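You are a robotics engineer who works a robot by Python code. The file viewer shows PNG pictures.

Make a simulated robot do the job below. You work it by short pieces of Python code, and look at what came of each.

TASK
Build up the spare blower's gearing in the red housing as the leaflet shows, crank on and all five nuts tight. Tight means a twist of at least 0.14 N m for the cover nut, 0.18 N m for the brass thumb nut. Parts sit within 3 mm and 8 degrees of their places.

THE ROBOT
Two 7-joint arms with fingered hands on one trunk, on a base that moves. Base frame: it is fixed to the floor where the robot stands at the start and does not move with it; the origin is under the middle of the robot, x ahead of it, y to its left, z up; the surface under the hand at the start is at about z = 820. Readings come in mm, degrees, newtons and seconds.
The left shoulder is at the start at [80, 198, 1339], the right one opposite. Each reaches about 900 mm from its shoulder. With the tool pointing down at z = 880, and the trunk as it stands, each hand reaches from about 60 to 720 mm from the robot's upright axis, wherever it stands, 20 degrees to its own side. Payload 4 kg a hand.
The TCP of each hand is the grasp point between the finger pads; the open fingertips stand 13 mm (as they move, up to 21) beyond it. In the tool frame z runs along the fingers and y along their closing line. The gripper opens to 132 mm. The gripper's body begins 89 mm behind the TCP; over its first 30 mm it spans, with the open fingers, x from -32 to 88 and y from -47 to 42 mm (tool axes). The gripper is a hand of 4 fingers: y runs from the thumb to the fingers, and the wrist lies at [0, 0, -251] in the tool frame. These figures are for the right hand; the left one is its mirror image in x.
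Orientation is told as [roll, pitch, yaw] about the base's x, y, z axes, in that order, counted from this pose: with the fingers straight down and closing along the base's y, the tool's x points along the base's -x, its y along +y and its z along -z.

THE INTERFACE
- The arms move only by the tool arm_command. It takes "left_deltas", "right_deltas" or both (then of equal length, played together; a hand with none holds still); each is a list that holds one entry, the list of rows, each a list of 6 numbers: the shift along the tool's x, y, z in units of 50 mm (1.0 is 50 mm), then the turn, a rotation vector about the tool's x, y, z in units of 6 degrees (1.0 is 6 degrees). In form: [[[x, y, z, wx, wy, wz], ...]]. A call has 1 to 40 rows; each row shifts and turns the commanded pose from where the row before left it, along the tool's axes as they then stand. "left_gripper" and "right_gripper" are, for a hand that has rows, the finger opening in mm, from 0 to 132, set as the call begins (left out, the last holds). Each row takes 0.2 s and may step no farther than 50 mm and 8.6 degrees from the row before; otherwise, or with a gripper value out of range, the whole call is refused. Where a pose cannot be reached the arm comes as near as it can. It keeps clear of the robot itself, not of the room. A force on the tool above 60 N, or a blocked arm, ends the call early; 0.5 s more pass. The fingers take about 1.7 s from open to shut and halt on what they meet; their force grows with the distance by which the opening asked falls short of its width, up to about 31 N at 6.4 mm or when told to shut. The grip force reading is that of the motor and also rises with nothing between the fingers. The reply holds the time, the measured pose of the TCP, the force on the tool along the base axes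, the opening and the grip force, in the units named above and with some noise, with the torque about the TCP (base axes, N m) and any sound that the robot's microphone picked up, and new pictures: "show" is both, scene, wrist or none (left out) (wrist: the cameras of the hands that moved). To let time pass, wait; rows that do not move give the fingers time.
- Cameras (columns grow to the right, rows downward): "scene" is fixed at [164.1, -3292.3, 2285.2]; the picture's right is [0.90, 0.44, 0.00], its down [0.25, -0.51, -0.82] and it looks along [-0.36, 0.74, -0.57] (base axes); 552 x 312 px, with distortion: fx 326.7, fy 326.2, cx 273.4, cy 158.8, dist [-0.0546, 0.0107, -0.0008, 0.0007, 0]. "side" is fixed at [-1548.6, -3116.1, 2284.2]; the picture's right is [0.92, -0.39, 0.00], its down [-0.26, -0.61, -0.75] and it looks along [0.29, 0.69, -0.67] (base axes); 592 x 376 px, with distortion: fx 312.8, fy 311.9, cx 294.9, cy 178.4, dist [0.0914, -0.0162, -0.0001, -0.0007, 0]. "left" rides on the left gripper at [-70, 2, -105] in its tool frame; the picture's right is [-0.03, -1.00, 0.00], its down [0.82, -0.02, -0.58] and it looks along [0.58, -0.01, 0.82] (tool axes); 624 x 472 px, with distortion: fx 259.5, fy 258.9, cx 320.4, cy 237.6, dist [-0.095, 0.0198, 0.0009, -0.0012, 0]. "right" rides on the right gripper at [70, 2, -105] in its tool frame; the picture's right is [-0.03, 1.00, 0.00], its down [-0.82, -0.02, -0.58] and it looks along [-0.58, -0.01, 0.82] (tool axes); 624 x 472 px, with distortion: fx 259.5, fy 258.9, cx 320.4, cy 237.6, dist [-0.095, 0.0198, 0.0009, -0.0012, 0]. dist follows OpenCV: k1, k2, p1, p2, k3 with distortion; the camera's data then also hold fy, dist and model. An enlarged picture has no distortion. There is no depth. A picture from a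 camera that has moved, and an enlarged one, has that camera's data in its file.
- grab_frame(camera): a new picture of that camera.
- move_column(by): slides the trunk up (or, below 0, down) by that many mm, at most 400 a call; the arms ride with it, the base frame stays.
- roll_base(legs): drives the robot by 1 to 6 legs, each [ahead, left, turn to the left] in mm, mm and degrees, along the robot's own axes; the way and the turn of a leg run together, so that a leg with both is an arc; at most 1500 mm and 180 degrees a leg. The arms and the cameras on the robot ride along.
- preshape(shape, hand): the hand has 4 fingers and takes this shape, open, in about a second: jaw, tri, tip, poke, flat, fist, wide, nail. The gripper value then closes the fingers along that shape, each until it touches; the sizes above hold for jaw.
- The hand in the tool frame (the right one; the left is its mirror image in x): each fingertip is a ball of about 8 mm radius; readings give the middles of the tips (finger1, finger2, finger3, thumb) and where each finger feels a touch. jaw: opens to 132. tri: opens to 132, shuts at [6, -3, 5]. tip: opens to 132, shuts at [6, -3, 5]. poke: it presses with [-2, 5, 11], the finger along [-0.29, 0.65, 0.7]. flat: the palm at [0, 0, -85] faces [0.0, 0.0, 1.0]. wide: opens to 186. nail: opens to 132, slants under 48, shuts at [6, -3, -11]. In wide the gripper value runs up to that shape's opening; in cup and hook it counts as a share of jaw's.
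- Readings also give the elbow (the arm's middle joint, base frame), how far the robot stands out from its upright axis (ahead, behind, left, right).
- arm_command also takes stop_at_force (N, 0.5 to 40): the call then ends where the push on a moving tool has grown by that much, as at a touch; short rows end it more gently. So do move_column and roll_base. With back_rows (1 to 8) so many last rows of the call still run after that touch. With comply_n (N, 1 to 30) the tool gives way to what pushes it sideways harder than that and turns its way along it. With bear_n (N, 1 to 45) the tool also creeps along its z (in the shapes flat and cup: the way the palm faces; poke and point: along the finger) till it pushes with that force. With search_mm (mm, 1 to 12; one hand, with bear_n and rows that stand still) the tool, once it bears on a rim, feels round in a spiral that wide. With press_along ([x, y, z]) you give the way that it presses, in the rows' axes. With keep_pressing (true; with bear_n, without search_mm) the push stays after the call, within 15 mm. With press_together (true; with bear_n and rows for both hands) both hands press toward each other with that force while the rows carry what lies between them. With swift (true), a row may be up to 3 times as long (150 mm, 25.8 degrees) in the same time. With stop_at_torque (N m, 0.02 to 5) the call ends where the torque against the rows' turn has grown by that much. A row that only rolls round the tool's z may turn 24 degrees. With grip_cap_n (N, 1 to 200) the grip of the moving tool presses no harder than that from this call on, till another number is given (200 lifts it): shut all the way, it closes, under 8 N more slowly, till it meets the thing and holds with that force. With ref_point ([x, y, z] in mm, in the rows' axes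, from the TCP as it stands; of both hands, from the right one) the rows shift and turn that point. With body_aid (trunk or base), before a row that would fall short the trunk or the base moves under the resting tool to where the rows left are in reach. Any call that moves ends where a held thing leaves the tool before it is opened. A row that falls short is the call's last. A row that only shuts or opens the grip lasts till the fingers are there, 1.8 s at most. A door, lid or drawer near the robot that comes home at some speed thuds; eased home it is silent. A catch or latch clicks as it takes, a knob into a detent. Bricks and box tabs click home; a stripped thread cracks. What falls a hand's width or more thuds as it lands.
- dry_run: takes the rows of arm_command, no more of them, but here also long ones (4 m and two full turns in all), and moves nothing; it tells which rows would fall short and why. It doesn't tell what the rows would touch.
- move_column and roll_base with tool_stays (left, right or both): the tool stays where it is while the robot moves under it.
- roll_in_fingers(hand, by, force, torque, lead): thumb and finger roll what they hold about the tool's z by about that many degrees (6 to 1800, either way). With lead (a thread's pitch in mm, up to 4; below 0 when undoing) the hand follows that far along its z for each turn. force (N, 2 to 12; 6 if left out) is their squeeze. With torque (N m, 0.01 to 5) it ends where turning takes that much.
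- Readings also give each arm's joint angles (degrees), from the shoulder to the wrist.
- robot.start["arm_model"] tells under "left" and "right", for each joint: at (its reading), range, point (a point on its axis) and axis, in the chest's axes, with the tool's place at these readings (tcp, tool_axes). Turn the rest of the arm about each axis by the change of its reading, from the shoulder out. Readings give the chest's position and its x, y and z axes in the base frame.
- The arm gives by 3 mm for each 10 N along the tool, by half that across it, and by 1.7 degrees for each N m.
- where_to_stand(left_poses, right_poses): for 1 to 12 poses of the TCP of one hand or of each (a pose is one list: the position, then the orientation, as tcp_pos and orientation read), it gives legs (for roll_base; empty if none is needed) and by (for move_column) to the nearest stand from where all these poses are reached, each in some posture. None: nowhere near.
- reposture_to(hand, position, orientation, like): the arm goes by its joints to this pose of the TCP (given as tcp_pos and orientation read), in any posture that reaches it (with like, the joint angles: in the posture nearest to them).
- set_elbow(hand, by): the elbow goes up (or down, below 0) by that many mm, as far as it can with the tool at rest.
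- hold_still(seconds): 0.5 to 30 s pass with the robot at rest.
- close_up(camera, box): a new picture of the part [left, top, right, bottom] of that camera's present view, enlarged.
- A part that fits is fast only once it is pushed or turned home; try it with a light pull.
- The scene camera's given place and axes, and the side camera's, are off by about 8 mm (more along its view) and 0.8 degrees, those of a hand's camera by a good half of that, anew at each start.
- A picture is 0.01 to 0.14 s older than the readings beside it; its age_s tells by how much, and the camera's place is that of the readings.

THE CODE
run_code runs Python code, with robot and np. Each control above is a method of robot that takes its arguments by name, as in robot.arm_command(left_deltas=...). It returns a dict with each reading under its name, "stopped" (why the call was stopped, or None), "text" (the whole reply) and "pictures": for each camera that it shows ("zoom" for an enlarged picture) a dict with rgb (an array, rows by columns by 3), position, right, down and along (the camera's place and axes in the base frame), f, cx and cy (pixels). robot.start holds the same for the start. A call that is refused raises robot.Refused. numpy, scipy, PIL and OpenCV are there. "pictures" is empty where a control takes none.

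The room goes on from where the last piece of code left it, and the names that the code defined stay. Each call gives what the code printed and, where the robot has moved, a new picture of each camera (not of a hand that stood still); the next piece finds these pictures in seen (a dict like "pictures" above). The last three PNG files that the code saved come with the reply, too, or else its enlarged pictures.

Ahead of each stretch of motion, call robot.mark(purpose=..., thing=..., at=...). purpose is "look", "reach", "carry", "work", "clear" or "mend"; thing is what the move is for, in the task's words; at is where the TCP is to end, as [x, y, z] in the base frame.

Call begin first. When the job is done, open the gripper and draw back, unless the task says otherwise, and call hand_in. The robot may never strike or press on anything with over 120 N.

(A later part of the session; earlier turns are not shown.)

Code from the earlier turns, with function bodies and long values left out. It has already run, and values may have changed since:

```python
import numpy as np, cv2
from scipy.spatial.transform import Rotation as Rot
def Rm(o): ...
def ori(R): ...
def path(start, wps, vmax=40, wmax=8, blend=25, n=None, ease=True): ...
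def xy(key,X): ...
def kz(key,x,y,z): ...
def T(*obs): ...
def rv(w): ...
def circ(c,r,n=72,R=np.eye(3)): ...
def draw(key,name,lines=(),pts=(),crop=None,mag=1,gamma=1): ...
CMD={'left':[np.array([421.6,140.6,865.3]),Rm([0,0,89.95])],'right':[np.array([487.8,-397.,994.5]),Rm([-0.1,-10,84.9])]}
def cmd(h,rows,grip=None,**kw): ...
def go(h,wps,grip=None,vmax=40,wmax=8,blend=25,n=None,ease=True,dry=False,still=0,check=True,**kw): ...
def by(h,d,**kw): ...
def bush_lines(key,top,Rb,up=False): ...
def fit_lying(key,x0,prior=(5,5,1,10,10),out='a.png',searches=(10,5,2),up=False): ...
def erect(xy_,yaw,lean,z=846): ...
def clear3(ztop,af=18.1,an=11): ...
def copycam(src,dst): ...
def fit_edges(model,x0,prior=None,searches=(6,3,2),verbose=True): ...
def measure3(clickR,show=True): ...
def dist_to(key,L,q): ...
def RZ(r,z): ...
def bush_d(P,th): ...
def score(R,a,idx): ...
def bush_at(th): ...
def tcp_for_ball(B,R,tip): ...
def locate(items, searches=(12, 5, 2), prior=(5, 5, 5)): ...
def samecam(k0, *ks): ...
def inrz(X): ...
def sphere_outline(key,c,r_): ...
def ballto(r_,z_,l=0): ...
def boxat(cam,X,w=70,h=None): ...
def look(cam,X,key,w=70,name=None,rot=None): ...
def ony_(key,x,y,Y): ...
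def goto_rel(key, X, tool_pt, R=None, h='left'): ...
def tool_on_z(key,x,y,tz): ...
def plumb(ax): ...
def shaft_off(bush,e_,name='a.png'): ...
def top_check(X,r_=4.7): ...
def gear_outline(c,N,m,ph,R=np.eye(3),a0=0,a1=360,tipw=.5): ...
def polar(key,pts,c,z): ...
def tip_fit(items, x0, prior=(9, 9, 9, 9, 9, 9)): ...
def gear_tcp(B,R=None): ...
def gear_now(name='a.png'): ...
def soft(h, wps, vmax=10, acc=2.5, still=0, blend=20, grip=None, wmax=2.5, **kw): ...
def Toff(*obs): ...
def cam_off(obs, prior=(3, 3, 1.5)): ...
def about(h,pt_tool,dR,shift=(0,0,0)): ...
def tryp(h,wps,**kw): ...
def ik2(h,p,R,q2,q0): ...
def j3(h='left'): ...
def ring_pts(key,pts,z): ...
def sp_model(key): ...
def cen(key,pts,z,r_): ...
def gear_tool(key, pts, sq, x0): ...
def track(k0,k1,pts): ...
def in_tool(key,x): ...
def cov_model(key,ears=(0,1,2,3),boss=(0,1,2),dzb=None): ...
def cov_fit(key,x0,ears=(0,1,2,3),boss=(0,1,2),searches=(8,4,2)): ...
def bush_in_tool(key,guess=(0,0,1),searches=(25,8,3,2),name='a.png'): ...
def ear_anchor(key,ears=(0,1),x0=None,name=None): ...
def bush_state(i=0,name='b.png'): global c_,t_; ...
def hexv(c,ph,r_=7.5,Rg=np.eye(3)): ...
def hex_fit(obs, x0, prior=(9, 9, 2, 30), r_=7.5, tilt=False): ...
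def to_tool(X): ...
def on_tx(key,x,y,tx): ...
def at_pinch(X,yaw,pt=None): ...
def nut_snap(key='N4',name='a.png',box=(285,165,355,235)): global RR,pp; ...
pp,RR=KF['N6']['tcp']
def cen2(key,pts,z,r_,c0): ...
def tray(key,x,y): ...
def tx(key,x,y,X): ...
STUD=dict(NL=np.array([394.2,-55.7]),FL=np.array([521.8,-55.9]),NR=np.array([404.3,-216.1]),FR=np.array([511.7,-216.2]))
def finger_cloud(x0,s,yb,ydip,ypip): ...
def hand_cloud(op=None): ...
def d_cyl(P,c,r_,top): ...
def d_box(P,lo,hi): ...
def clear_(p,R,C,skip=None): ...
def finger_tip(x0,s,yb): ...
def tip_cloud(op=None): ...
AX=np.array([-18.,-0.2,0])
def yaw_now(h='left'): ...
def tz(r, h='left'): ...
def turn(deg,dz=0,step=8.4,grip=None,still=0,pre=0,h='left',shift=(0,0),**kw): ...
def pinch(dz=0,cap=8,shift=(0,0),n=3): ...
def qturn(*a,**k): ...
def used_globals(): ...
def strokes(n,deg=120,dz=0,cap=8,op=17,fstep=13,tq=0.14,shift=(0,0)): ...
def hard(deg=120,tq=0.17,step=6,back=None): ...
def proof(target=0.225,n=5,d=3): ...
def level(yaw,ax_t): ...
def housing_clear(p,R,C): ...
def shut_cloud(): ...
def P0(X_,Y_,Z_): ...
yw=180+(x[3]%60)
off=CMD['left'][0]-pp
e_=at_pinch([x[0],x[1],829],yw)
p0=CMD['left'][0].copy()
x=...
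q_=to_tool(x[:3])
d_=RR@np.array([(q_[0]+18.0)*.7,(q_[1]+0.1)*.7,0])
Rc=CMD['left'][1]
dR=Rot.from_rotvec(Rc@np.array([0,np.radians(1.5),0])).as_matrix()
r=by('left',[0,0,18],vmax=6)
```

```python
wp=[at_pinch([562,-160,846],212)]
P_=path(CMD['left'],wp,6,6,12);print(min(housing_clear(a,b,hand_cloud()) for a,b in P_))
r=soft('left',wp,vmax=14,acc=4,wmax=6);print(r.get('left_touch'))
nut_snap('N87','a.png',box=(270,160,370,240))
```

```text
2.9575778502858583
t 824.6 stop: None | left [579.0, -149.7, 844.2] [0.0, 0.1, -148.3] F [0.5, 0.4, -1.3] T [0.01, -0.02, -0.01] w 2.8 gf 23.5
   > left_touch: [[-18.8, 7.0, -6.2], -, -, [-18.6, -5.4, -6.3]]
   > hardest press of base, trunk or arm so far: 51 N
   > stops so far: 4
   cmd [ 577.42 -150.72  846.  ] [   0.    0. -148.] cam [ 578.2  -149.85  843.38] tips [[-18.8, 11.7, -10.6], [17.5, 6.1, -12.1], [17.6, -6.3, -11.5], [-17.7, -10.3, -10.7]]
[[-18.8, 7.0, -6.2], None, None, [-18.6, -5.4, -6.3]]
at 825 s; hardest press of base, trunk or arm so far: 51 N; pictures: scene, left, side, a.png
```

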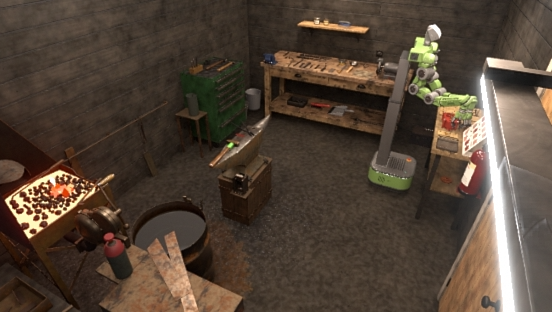

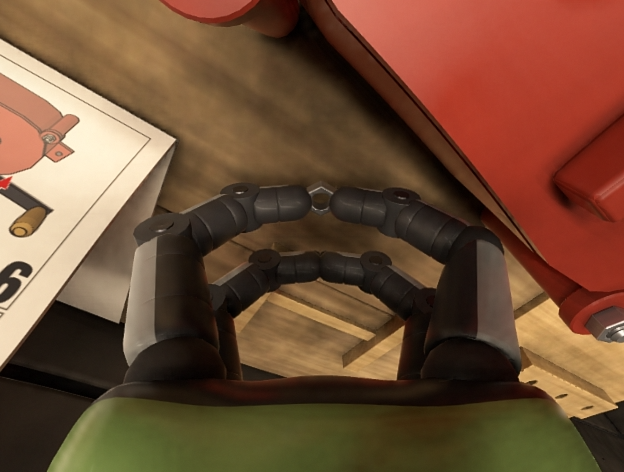

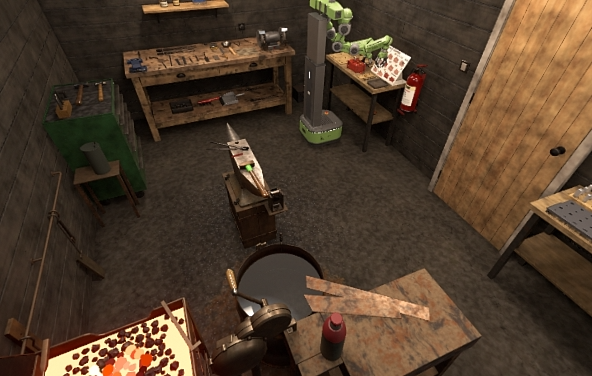

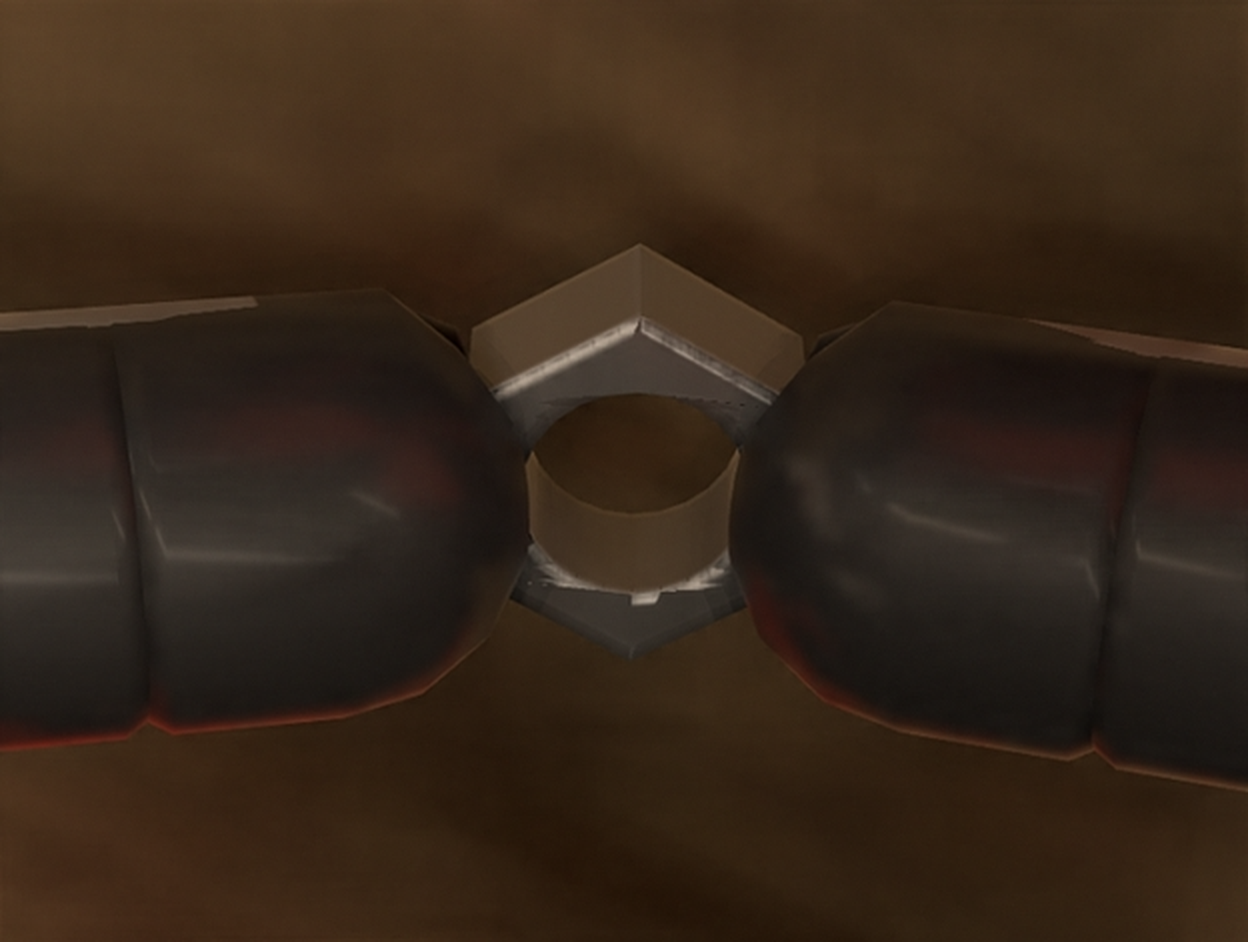

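```python
x=hex_fit([('N87',[(641,317),(631,660)],0),('N87',[(640,243),(802,335),(473,329)],-6.5)],[562,-160,853,32,0,0],prior=(9,9,2,40,20,20),tilt=True,r_=7.42);Rg_=rv([x[4],x[5],0]);nb=to_tool(x[:3]+Rg_@[0,0,-6.5]);print(to_tool(x[:3]),nb)
off=CMD['left'][0]-pp;S=STUD['FR'];p0=CMD['left'][0].copy();Rt_=Rm([0,0,234]);pe=np.r_[S,909.4+10]-Rt_@nb+[0,0,off[2]]
wp=[(p0+[2,-4,45],None),(p0+[-2,-10,84],Rm([0,0,218])),(pe+[8,7,12],Rt_),(pe,Rt_)]
P_=path(CMD['left'],wp,6,6,10);print([round(housing_clear(a-[0,0,off[2]],b,hand_cloud())) for a,b in P_])
r=soft('left',wp,vmax=14,acc=4,wmax=6,blend=10,still=2);print(r.get('left_touch'))
nut_snap('N88','a.png',box=(270,135,370,235))
look('right',np.array([*S,915]),'R60',50,'b.png')
```

```text
hex [ 563.27 -159.89  852.09   31.81   -0.29    0.56] rms 0.6
[-17.98   0.64  -8.7 ] [-18.05   0.62  -2.21]
[3, 3, 3, 4, 7, 11, 14, 17, 18, 20, 22, 25, 28, 32, 35, 37, 38, 38, 37, 37, 34, 31, 27, 24, 22, 19, 15, 11, 10]
t 828.3 stop: None | left [521.5, -201.4, 917.4] [0.0, -0.1, -126.1] F [0.1, -0.5, -0.3] T [-0.02, 0.04, -0.01] w 2.8 gf 24.0
   > left_mean force: [-0.21, -0.1, -0.16]
   > left_touch: [[-19.2, 7.4, -4.7], -, -, [-18.8, -6.1, -6.1]]
   > right_mean force: [0.14, -0.06, -0.08]
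   > hardest press of base, trunk or arm so far: 51 N
   > stops so far: 4
   cmd [ 521.81 -201.23  919.82] [   0.    0. -126.] cam [ 521.49 -201.41  916.79] tips [[-18.8, 11.7, -10.6], [17.5, 6.1, -12.1], [17.6, -6.3, -11.5], [-17.7, -10.3, -10.7]]
[[-19.2, 7.4, -4.7], None, None, [-18.8, -6.1, -6.1]]
at 828 s; hardest press of base, trunk or arm so far: 51 N; pictures: scene, left, side, a.png, b.png
```

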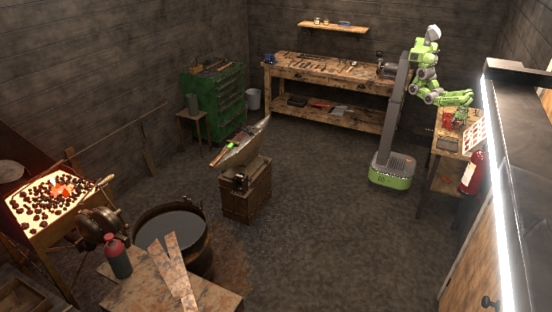

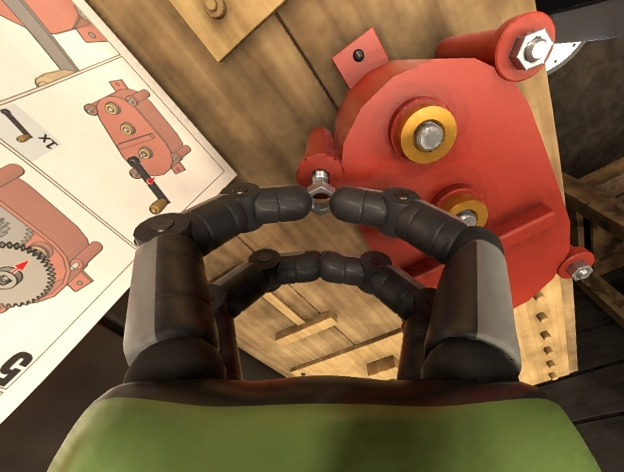

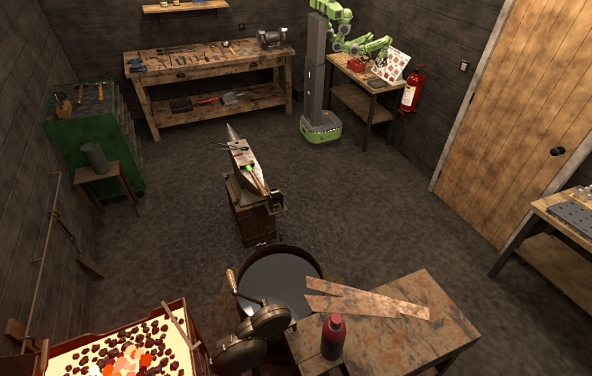

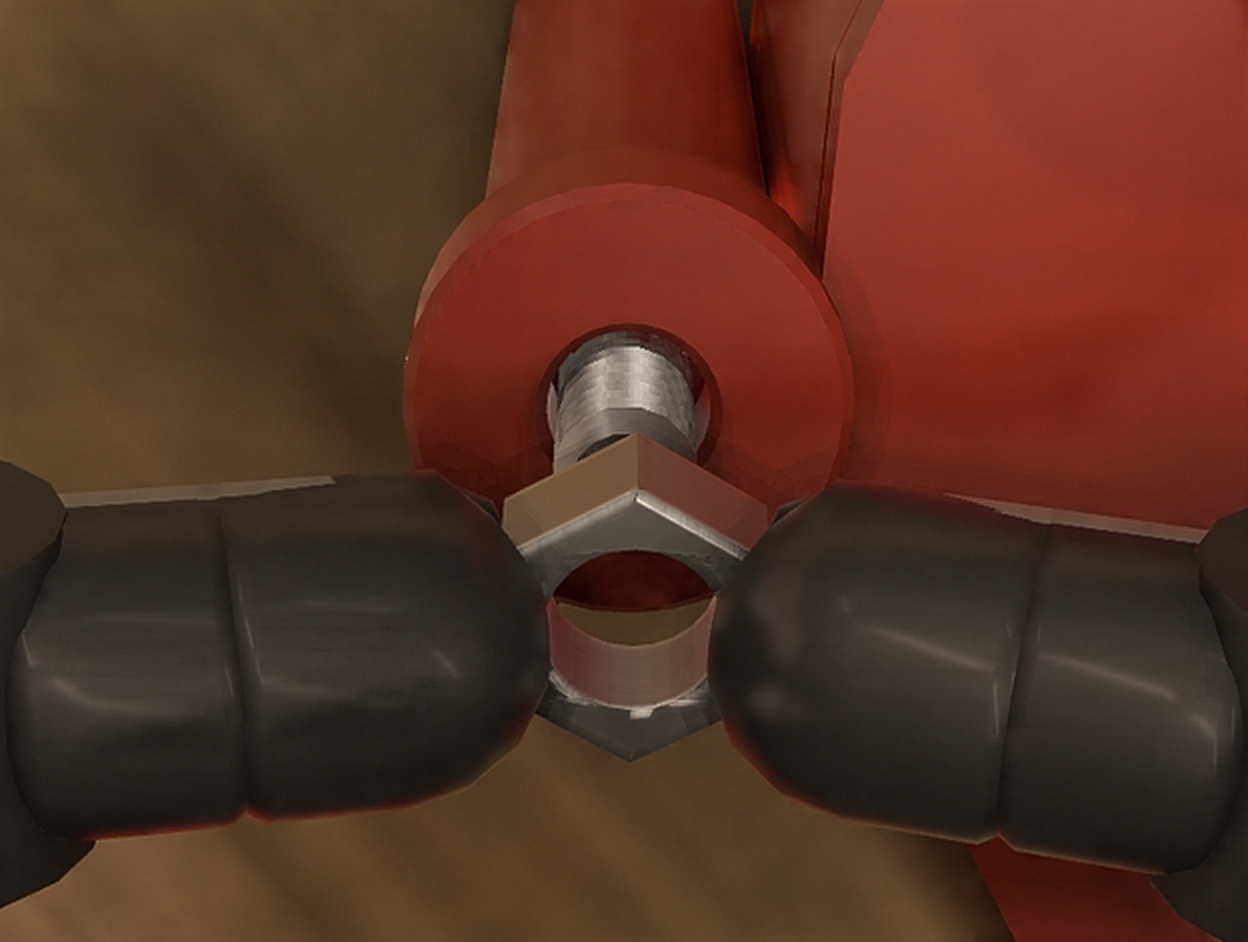

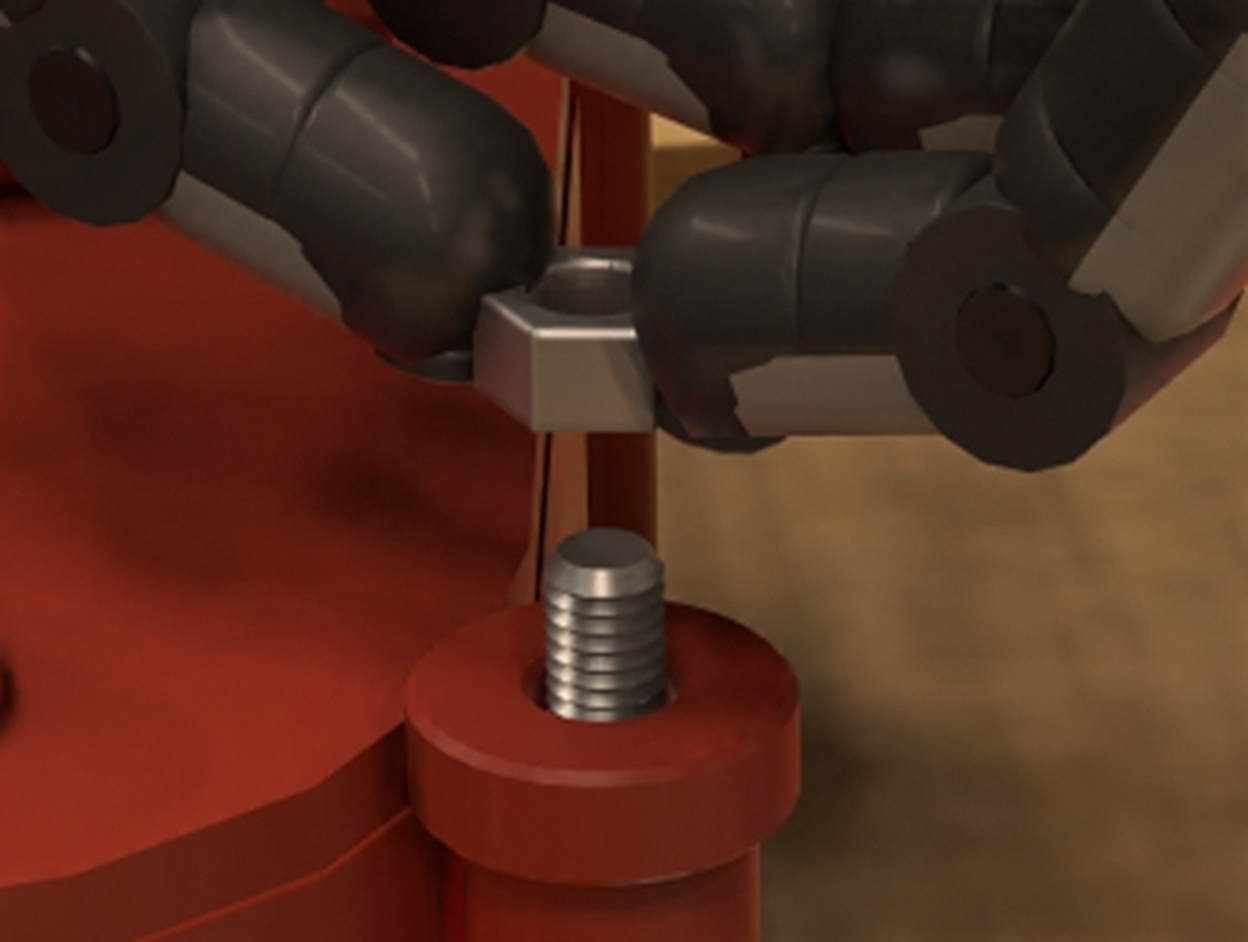

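```python
import inspect
nut_snap('N89','a.png',box=(270,135,370,235))
look('right',[S[0],S[1],914],'R61',26,'b.png')
print(pp,ori(RR))
nb=np.array([-18.05,0.6,-2.2])
print('nut bottom world',pp+RR@nb)
print(xy('N89',np.array([[*S,909.4],[*S,900.6],pp+RR@nb,pp+RR@(nb+[0,0,-6.5])])))
print(xy('R61',np.array([[*S,909.4],[*S,900.6],pp+RR@nb,pp+RR@(nb+[0,0,-6.5])])))
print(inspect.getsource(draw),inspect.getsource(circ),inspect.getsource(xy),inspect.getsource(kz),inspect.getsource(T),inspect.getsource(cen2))
```

```text
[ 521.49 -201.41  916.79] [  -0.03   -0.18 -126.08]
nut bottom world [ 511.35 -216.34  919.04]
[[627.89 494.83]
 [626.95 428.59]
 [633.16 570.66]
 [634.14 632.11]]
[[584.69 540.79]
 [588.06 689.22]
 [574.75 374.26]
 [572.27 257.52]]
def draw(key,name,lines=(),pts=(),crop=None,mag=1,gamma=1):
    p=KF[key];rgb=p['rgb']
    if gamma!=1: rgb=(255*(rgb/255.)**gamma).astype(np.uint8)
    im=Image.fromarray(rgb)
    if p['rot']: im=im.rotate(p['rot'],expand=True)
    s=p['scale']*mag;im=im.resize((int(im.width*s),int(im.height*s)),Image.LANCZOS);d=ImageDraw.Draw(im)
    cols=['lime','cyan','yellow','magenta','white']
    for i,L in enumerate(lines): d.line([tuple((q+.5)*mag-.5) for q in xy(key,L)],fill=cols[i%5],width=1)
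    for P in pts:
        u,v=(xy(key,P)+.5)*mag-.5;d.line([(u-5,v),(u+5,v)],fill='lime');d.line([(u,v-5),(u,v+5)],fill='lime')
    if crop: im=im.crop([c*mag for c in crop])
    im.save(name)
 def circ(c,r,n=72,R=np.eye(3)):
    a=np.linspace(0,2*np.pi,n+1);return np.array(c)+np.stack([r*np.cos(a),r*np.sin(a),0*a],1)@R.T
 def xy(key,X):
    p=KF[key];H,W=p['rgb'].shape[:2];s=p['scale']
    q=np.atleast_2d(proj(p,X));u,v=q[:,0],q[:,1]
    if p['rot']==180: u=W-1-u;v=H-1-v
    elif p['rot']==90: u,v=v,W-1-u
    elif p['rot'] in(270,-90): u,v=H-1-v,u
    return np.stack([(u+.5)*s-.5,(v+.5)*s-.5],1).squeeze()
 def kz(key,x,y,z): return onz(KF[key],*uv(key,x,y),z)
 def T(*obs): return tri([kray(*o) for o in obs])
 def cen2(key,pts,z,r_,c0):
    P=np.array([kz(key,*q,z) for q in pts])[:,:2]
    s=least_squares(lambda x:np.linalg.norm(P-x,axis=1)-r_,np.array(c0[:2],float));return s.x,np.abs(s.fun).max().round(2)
at 828 s; hardest press of base, trunk or arm so far: 51 N; pictures: a.png, b.png
```

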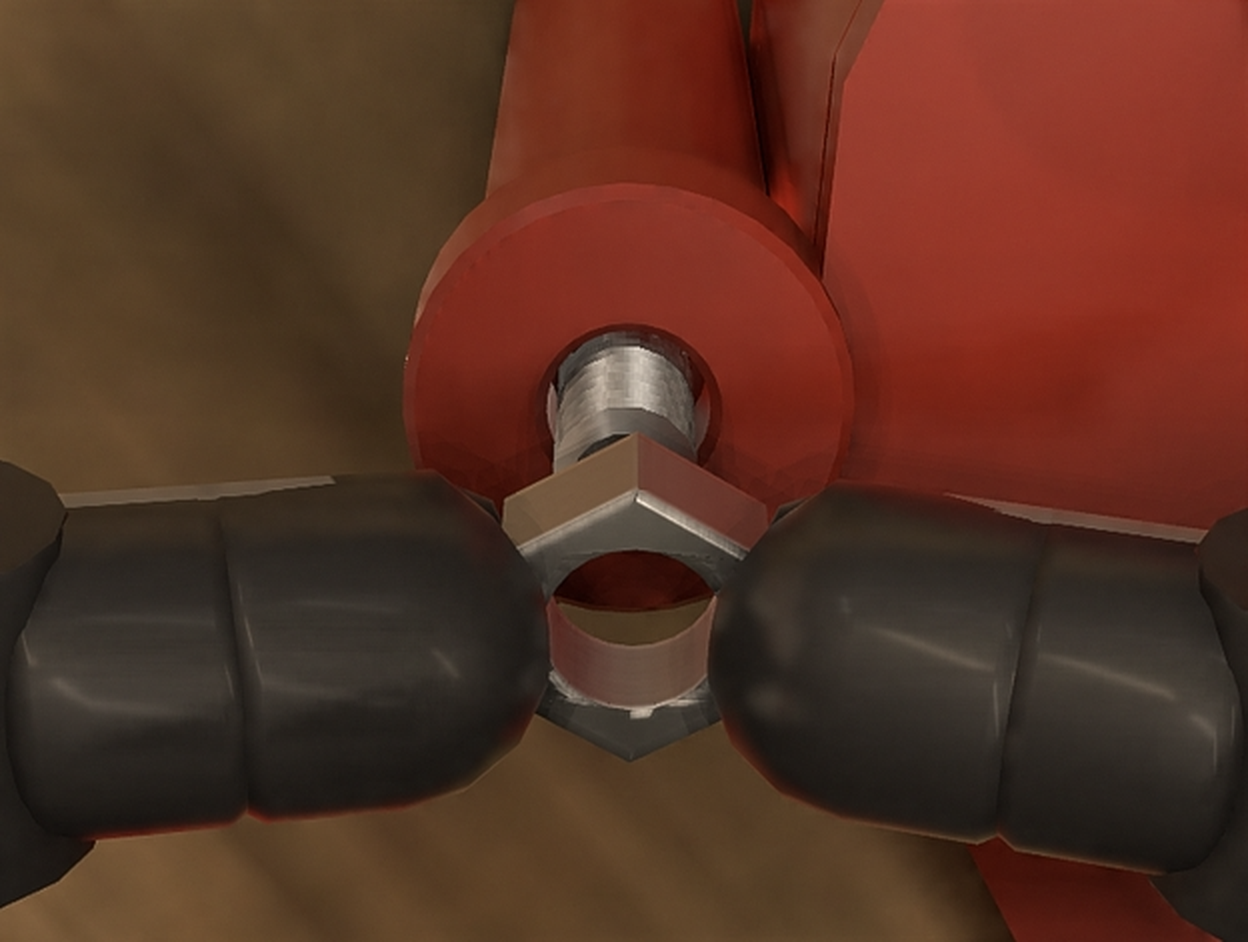

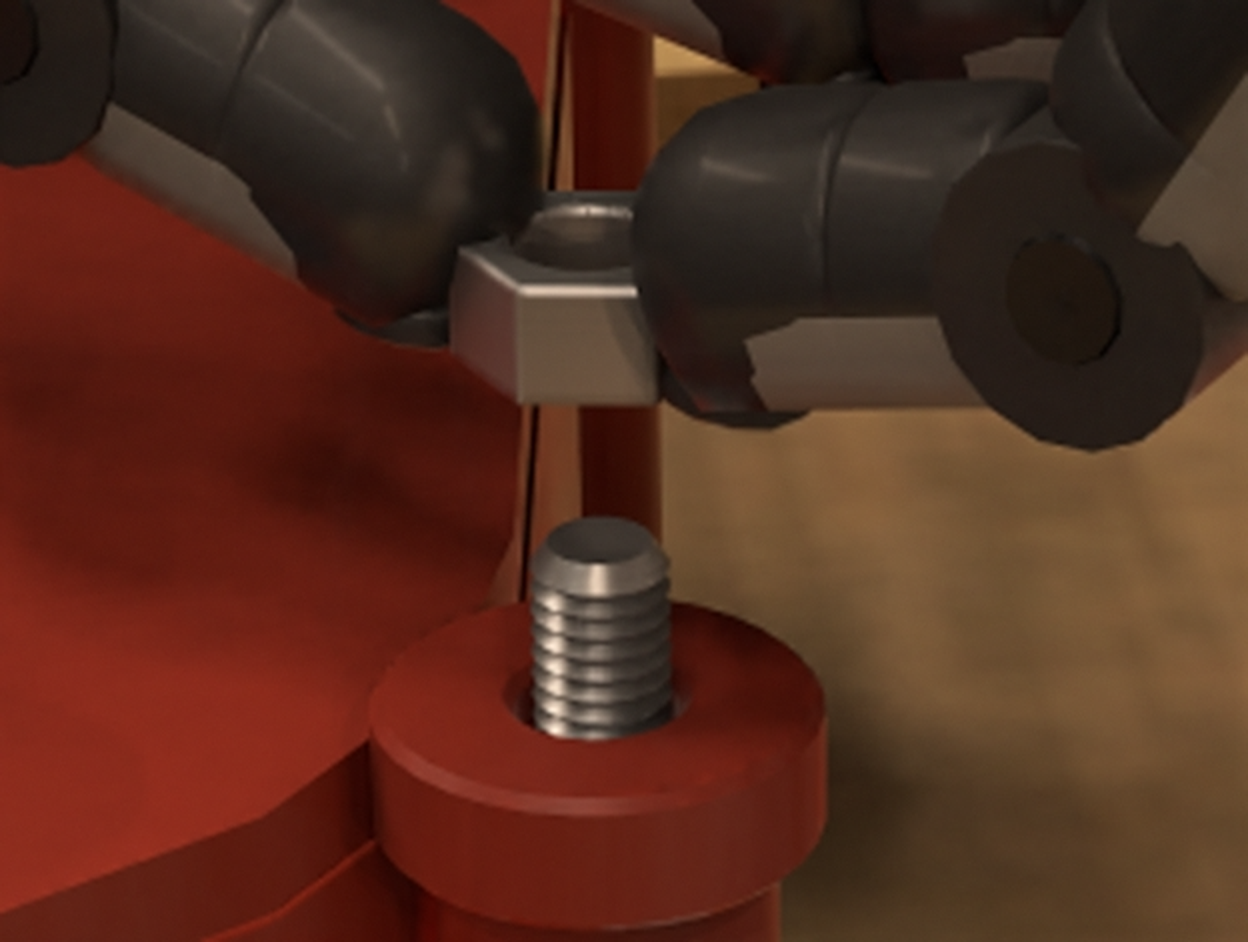

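```python
c,rm=cen2('N89',[(405,380),(440,265),(530,203),(628,183),(730,203),(820,275),(852,380),(843,455),(413,450)],900.3,12.7,S);print('ear left',c,rm)
c2,rm=cen2('N89',[(535,410),(565,345),(630,325),(695,348),(720,410)],900.6,5.4,S);print('hole left',c2,rm)
print('stud top right',kz('R61',599,540,909.4))
c3,rm=cen2('R61',[(372,705),(420,635),(524,601),(680,603),(790,650),(826,712),(760,780),(600,812),(450,785)],900.3,12.7,S);print('ear right',c3,rm)
x=hex_fit([('N89',[(638,490),(631,761)],0),('N89',[(637,433),(765,505),(505,501)],-6.5)],[511.35,-216.3,925.5,54],prior=(9,9,2,30),r_=7.42)
x2=hex_fit([('R61',[(461,247),(520,290)],0),('R61',[(452,352),(520,404),(657,402)],-6.5)],[511.35,-216.3,925.5,54],prior=(9,9,2,30),r_=7.42)
draw('N89','a.png',[circ([*S,900.3],12.7),circ([*S,909.4-1.2],4),hexv(x[:3],x[3],7.42),hexv(x[:3]-[0,0,6.5],x[3],7.42)])
draw('R61','b.png',[circ([*S,900.3],12.7),circ([*S,909.4-1.2],4),hexv(x[:3],x[3],7.42),hexv(x[:3]-[0,0,6.5],x[3],7.42)])
```

```text
ear left [ 510.89 -217.21] 0.35
hole left [ 511.24 -216.78] 0.18
stud top right [ 512.45 -216.27  909.4 ]
ear right [ 512.08 -217.16] 0.49
   hex [ 511.57 -215.99  924.67   53.94] rms 0.7
   hex [ 512.72 -209.57  923.67   55.  ] rms 4.2
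at 828 s; hardest press of base, trunk or arm so far: 51 N; pictures: a.png, b.png
```

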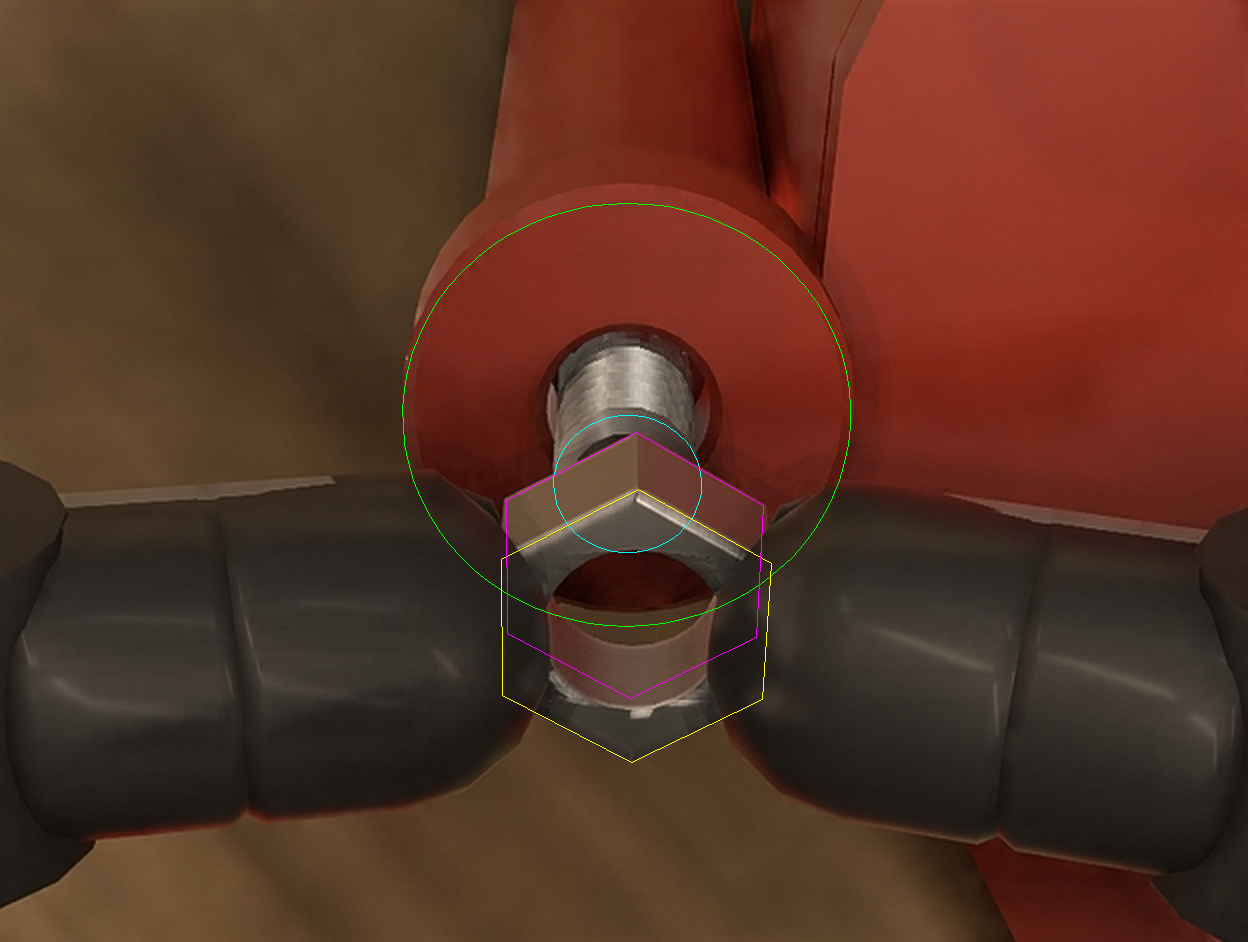

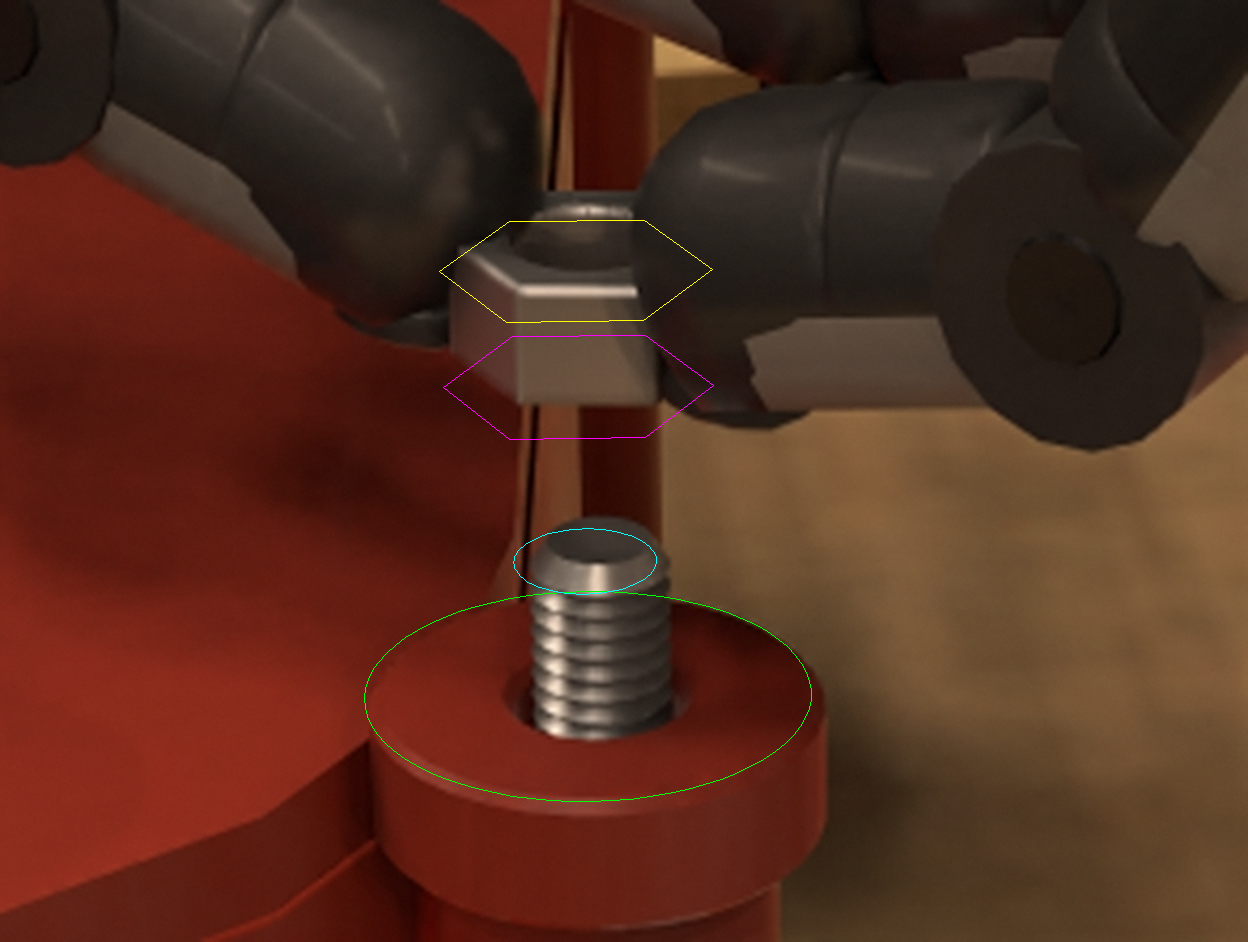

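```python
robot.mark(purpose='carry',thing='fourth hex nut',at=[522.0,-201.2,904])
p0=CMD['left'][0].copy()
r=go('left',[(p0+[0.35,0.2,-7.5],None),(p0+[0.35,0.2,-13.2],None)],vmax=1.5,blend=2,still=2,stop_at_force=2)
print(r.get('left_touch'))
nut_snap('N90','a.png',box=(270,135,370,235))
look('right',[S[0],S[1],912],'R62',26,'b.png')
```

```text
t 830.9 stop: stopped in row 11 (left hand): the force on the tool changed by as much as was asked; the commanded pose now lies on the row's line, as far along as the tool got | left [522.4, -200.4, 907.8] [0.0, -0.1, -126.1] F [-0.8, -1.3, 0.6] T [-0.01, 0.01, 0.01] w 2.8 gf 23.9
   > left_touch: [[-19.1, 7.0, -3.4], -, -, [-19.3, -6.7, -5.4]]
   > hardest press of base, trunk or arm so far: 51 N
   > stops so far: 4
   > stopped in row 11 (left hand): the force on the tool changed by as much as was asked; the commanded pose now lies on the row's line, as far along as the tool got
   resynced
   cmd [ 522.   -200.44  907.19] [   0.    -0.1 -126.1] cam [ 521.07 -200.54  905.76] tips [[-18.8, 11.7, -10.6], [17.5, 6.1, -12.1], [17.6, -6.3, -11.5], [-17.7, -10.3, -10.7]]
[[-19.1, 7.0, -3.4], None, None, [-19.3, -6.7, -5.4]]
at 831 s; hardest press of base, trunk or arm so far: 51 N; pictures: scene, left, side, a.png, b.png
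```

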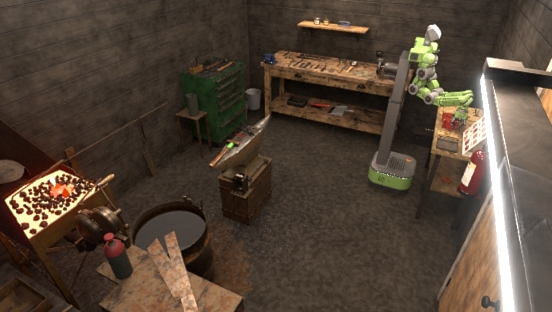

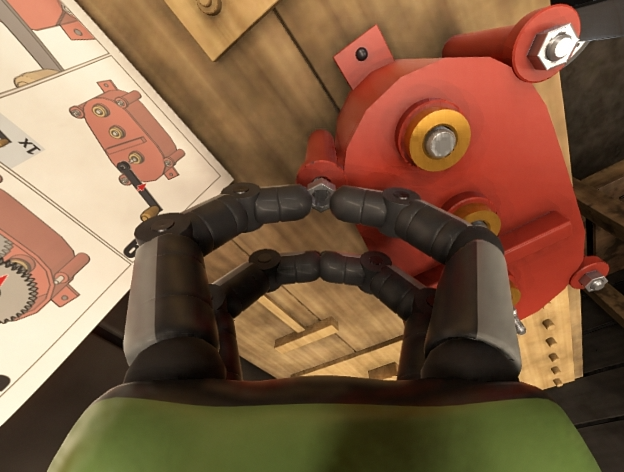

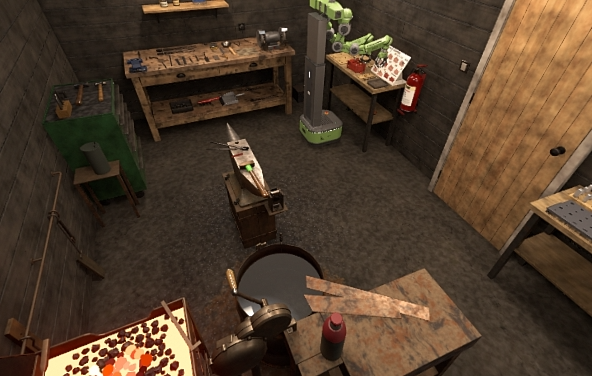

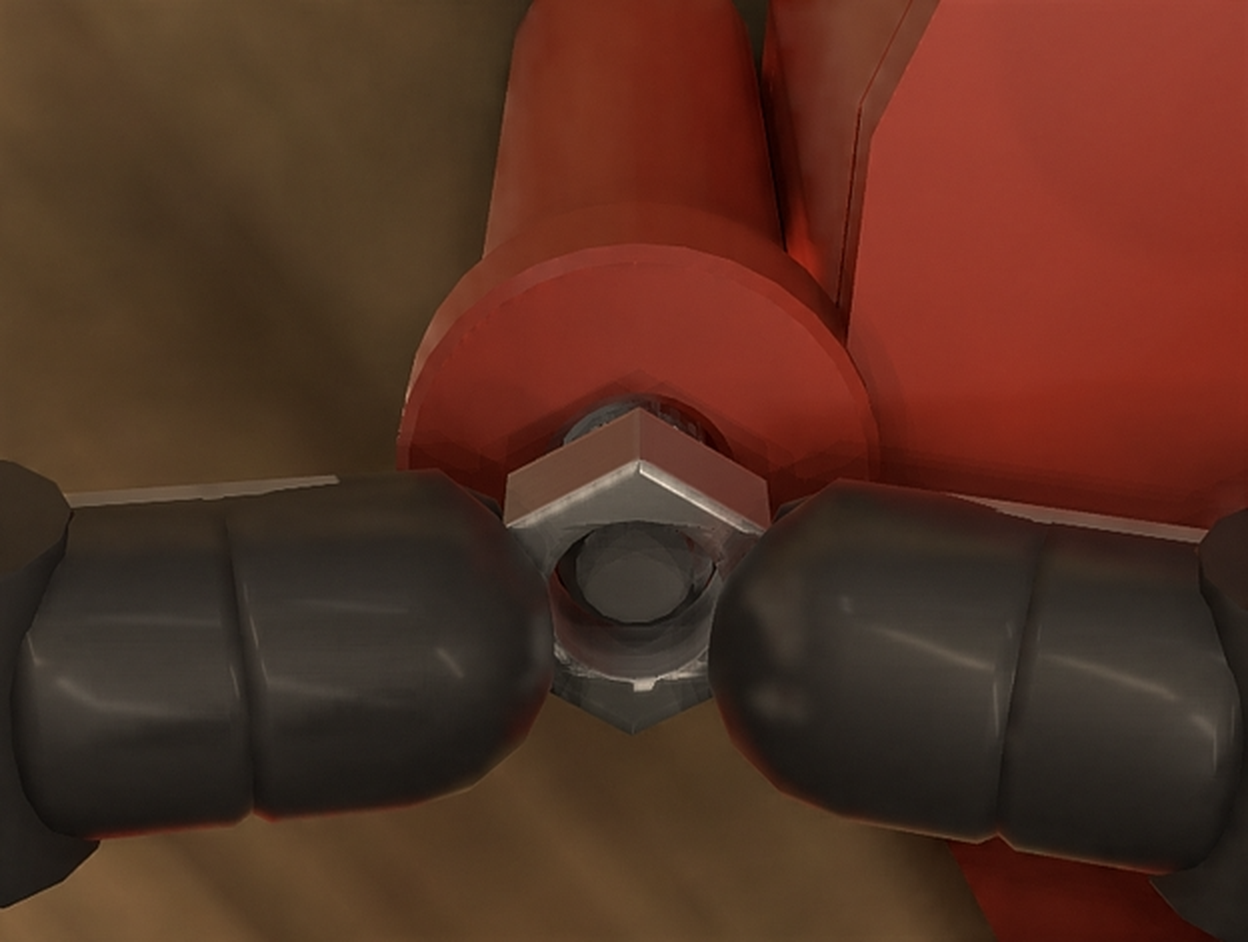

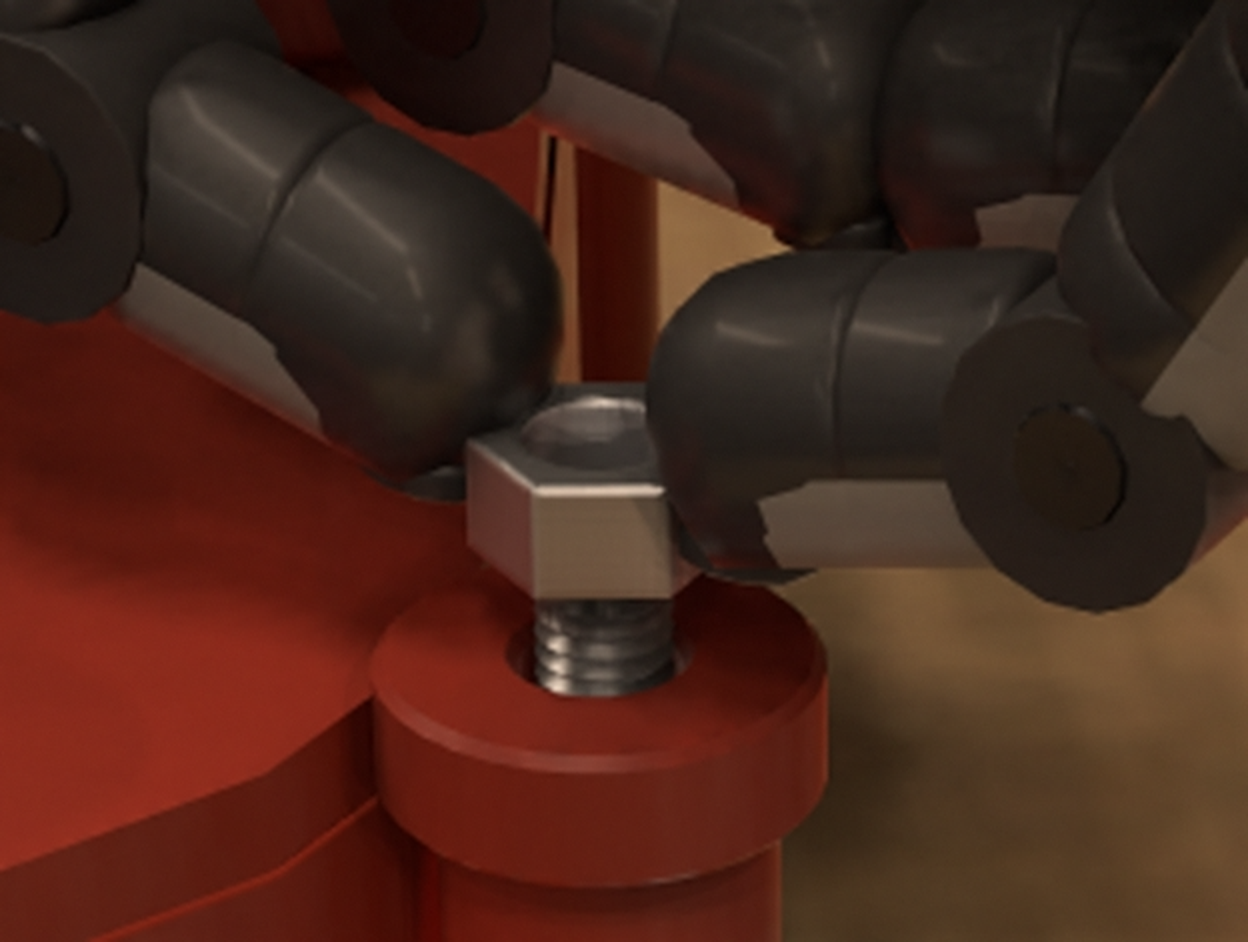

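```python
robot.mark(purpose='work',thing='fourth hex nut',at=[504.4,-232.6,899])
CMD['left'][1]=Rm([0,0,234])
r=turn(120,2.0,step=8.4,shift=(0.0,-1.1),stop_at_torque=0.15,grip=0,grip_cap_n=12)
nut_snap('N91','a.png',box=(270,135,370,235))
look('right',[S[0],S[1],910],'R63',26,'b.png')
print(pp,ori(RR),pp+RR@AX)
```

```text
t 834.6 stop: None | left [519.3, -233.7, 907.1] [-0.3, -0.1, 113.9] F [2.8, -0.5, 4.9] T [0.08, 0.05, -0.03] w 3.2 gf 12.0
   > left_touch: [[-20.2, 7.3, -3.9], -, -, [-18.1, -6.2, -4.7]]
   > hardest press of base, trunk or arm so far: 51 N
   > stops so far: 4
   axis cmd [ 511.26 -215.99  905.19] true [ 512.06 -216.48  906.36] yaw 114.0 tz 0.013 tips [[-18.8, 11.7, -10.6], [17.5, 6.1, -12.1], [17.6, -6.3, -11.5], [-17.7, -10.3, -10.7]] [[-20.2, 7.3, -3.9], None, None, [-18.1, -6.2, -4.7]]
[ 519.17 -233.02  906.3 ] [ -0.23  -0.18 113.91] [ 512.06 -216.48  906.36]
at 835 s; hardest press of base, trunk or arm so far: 51 N; pictures: scene, left, side, a.png, b.png
```

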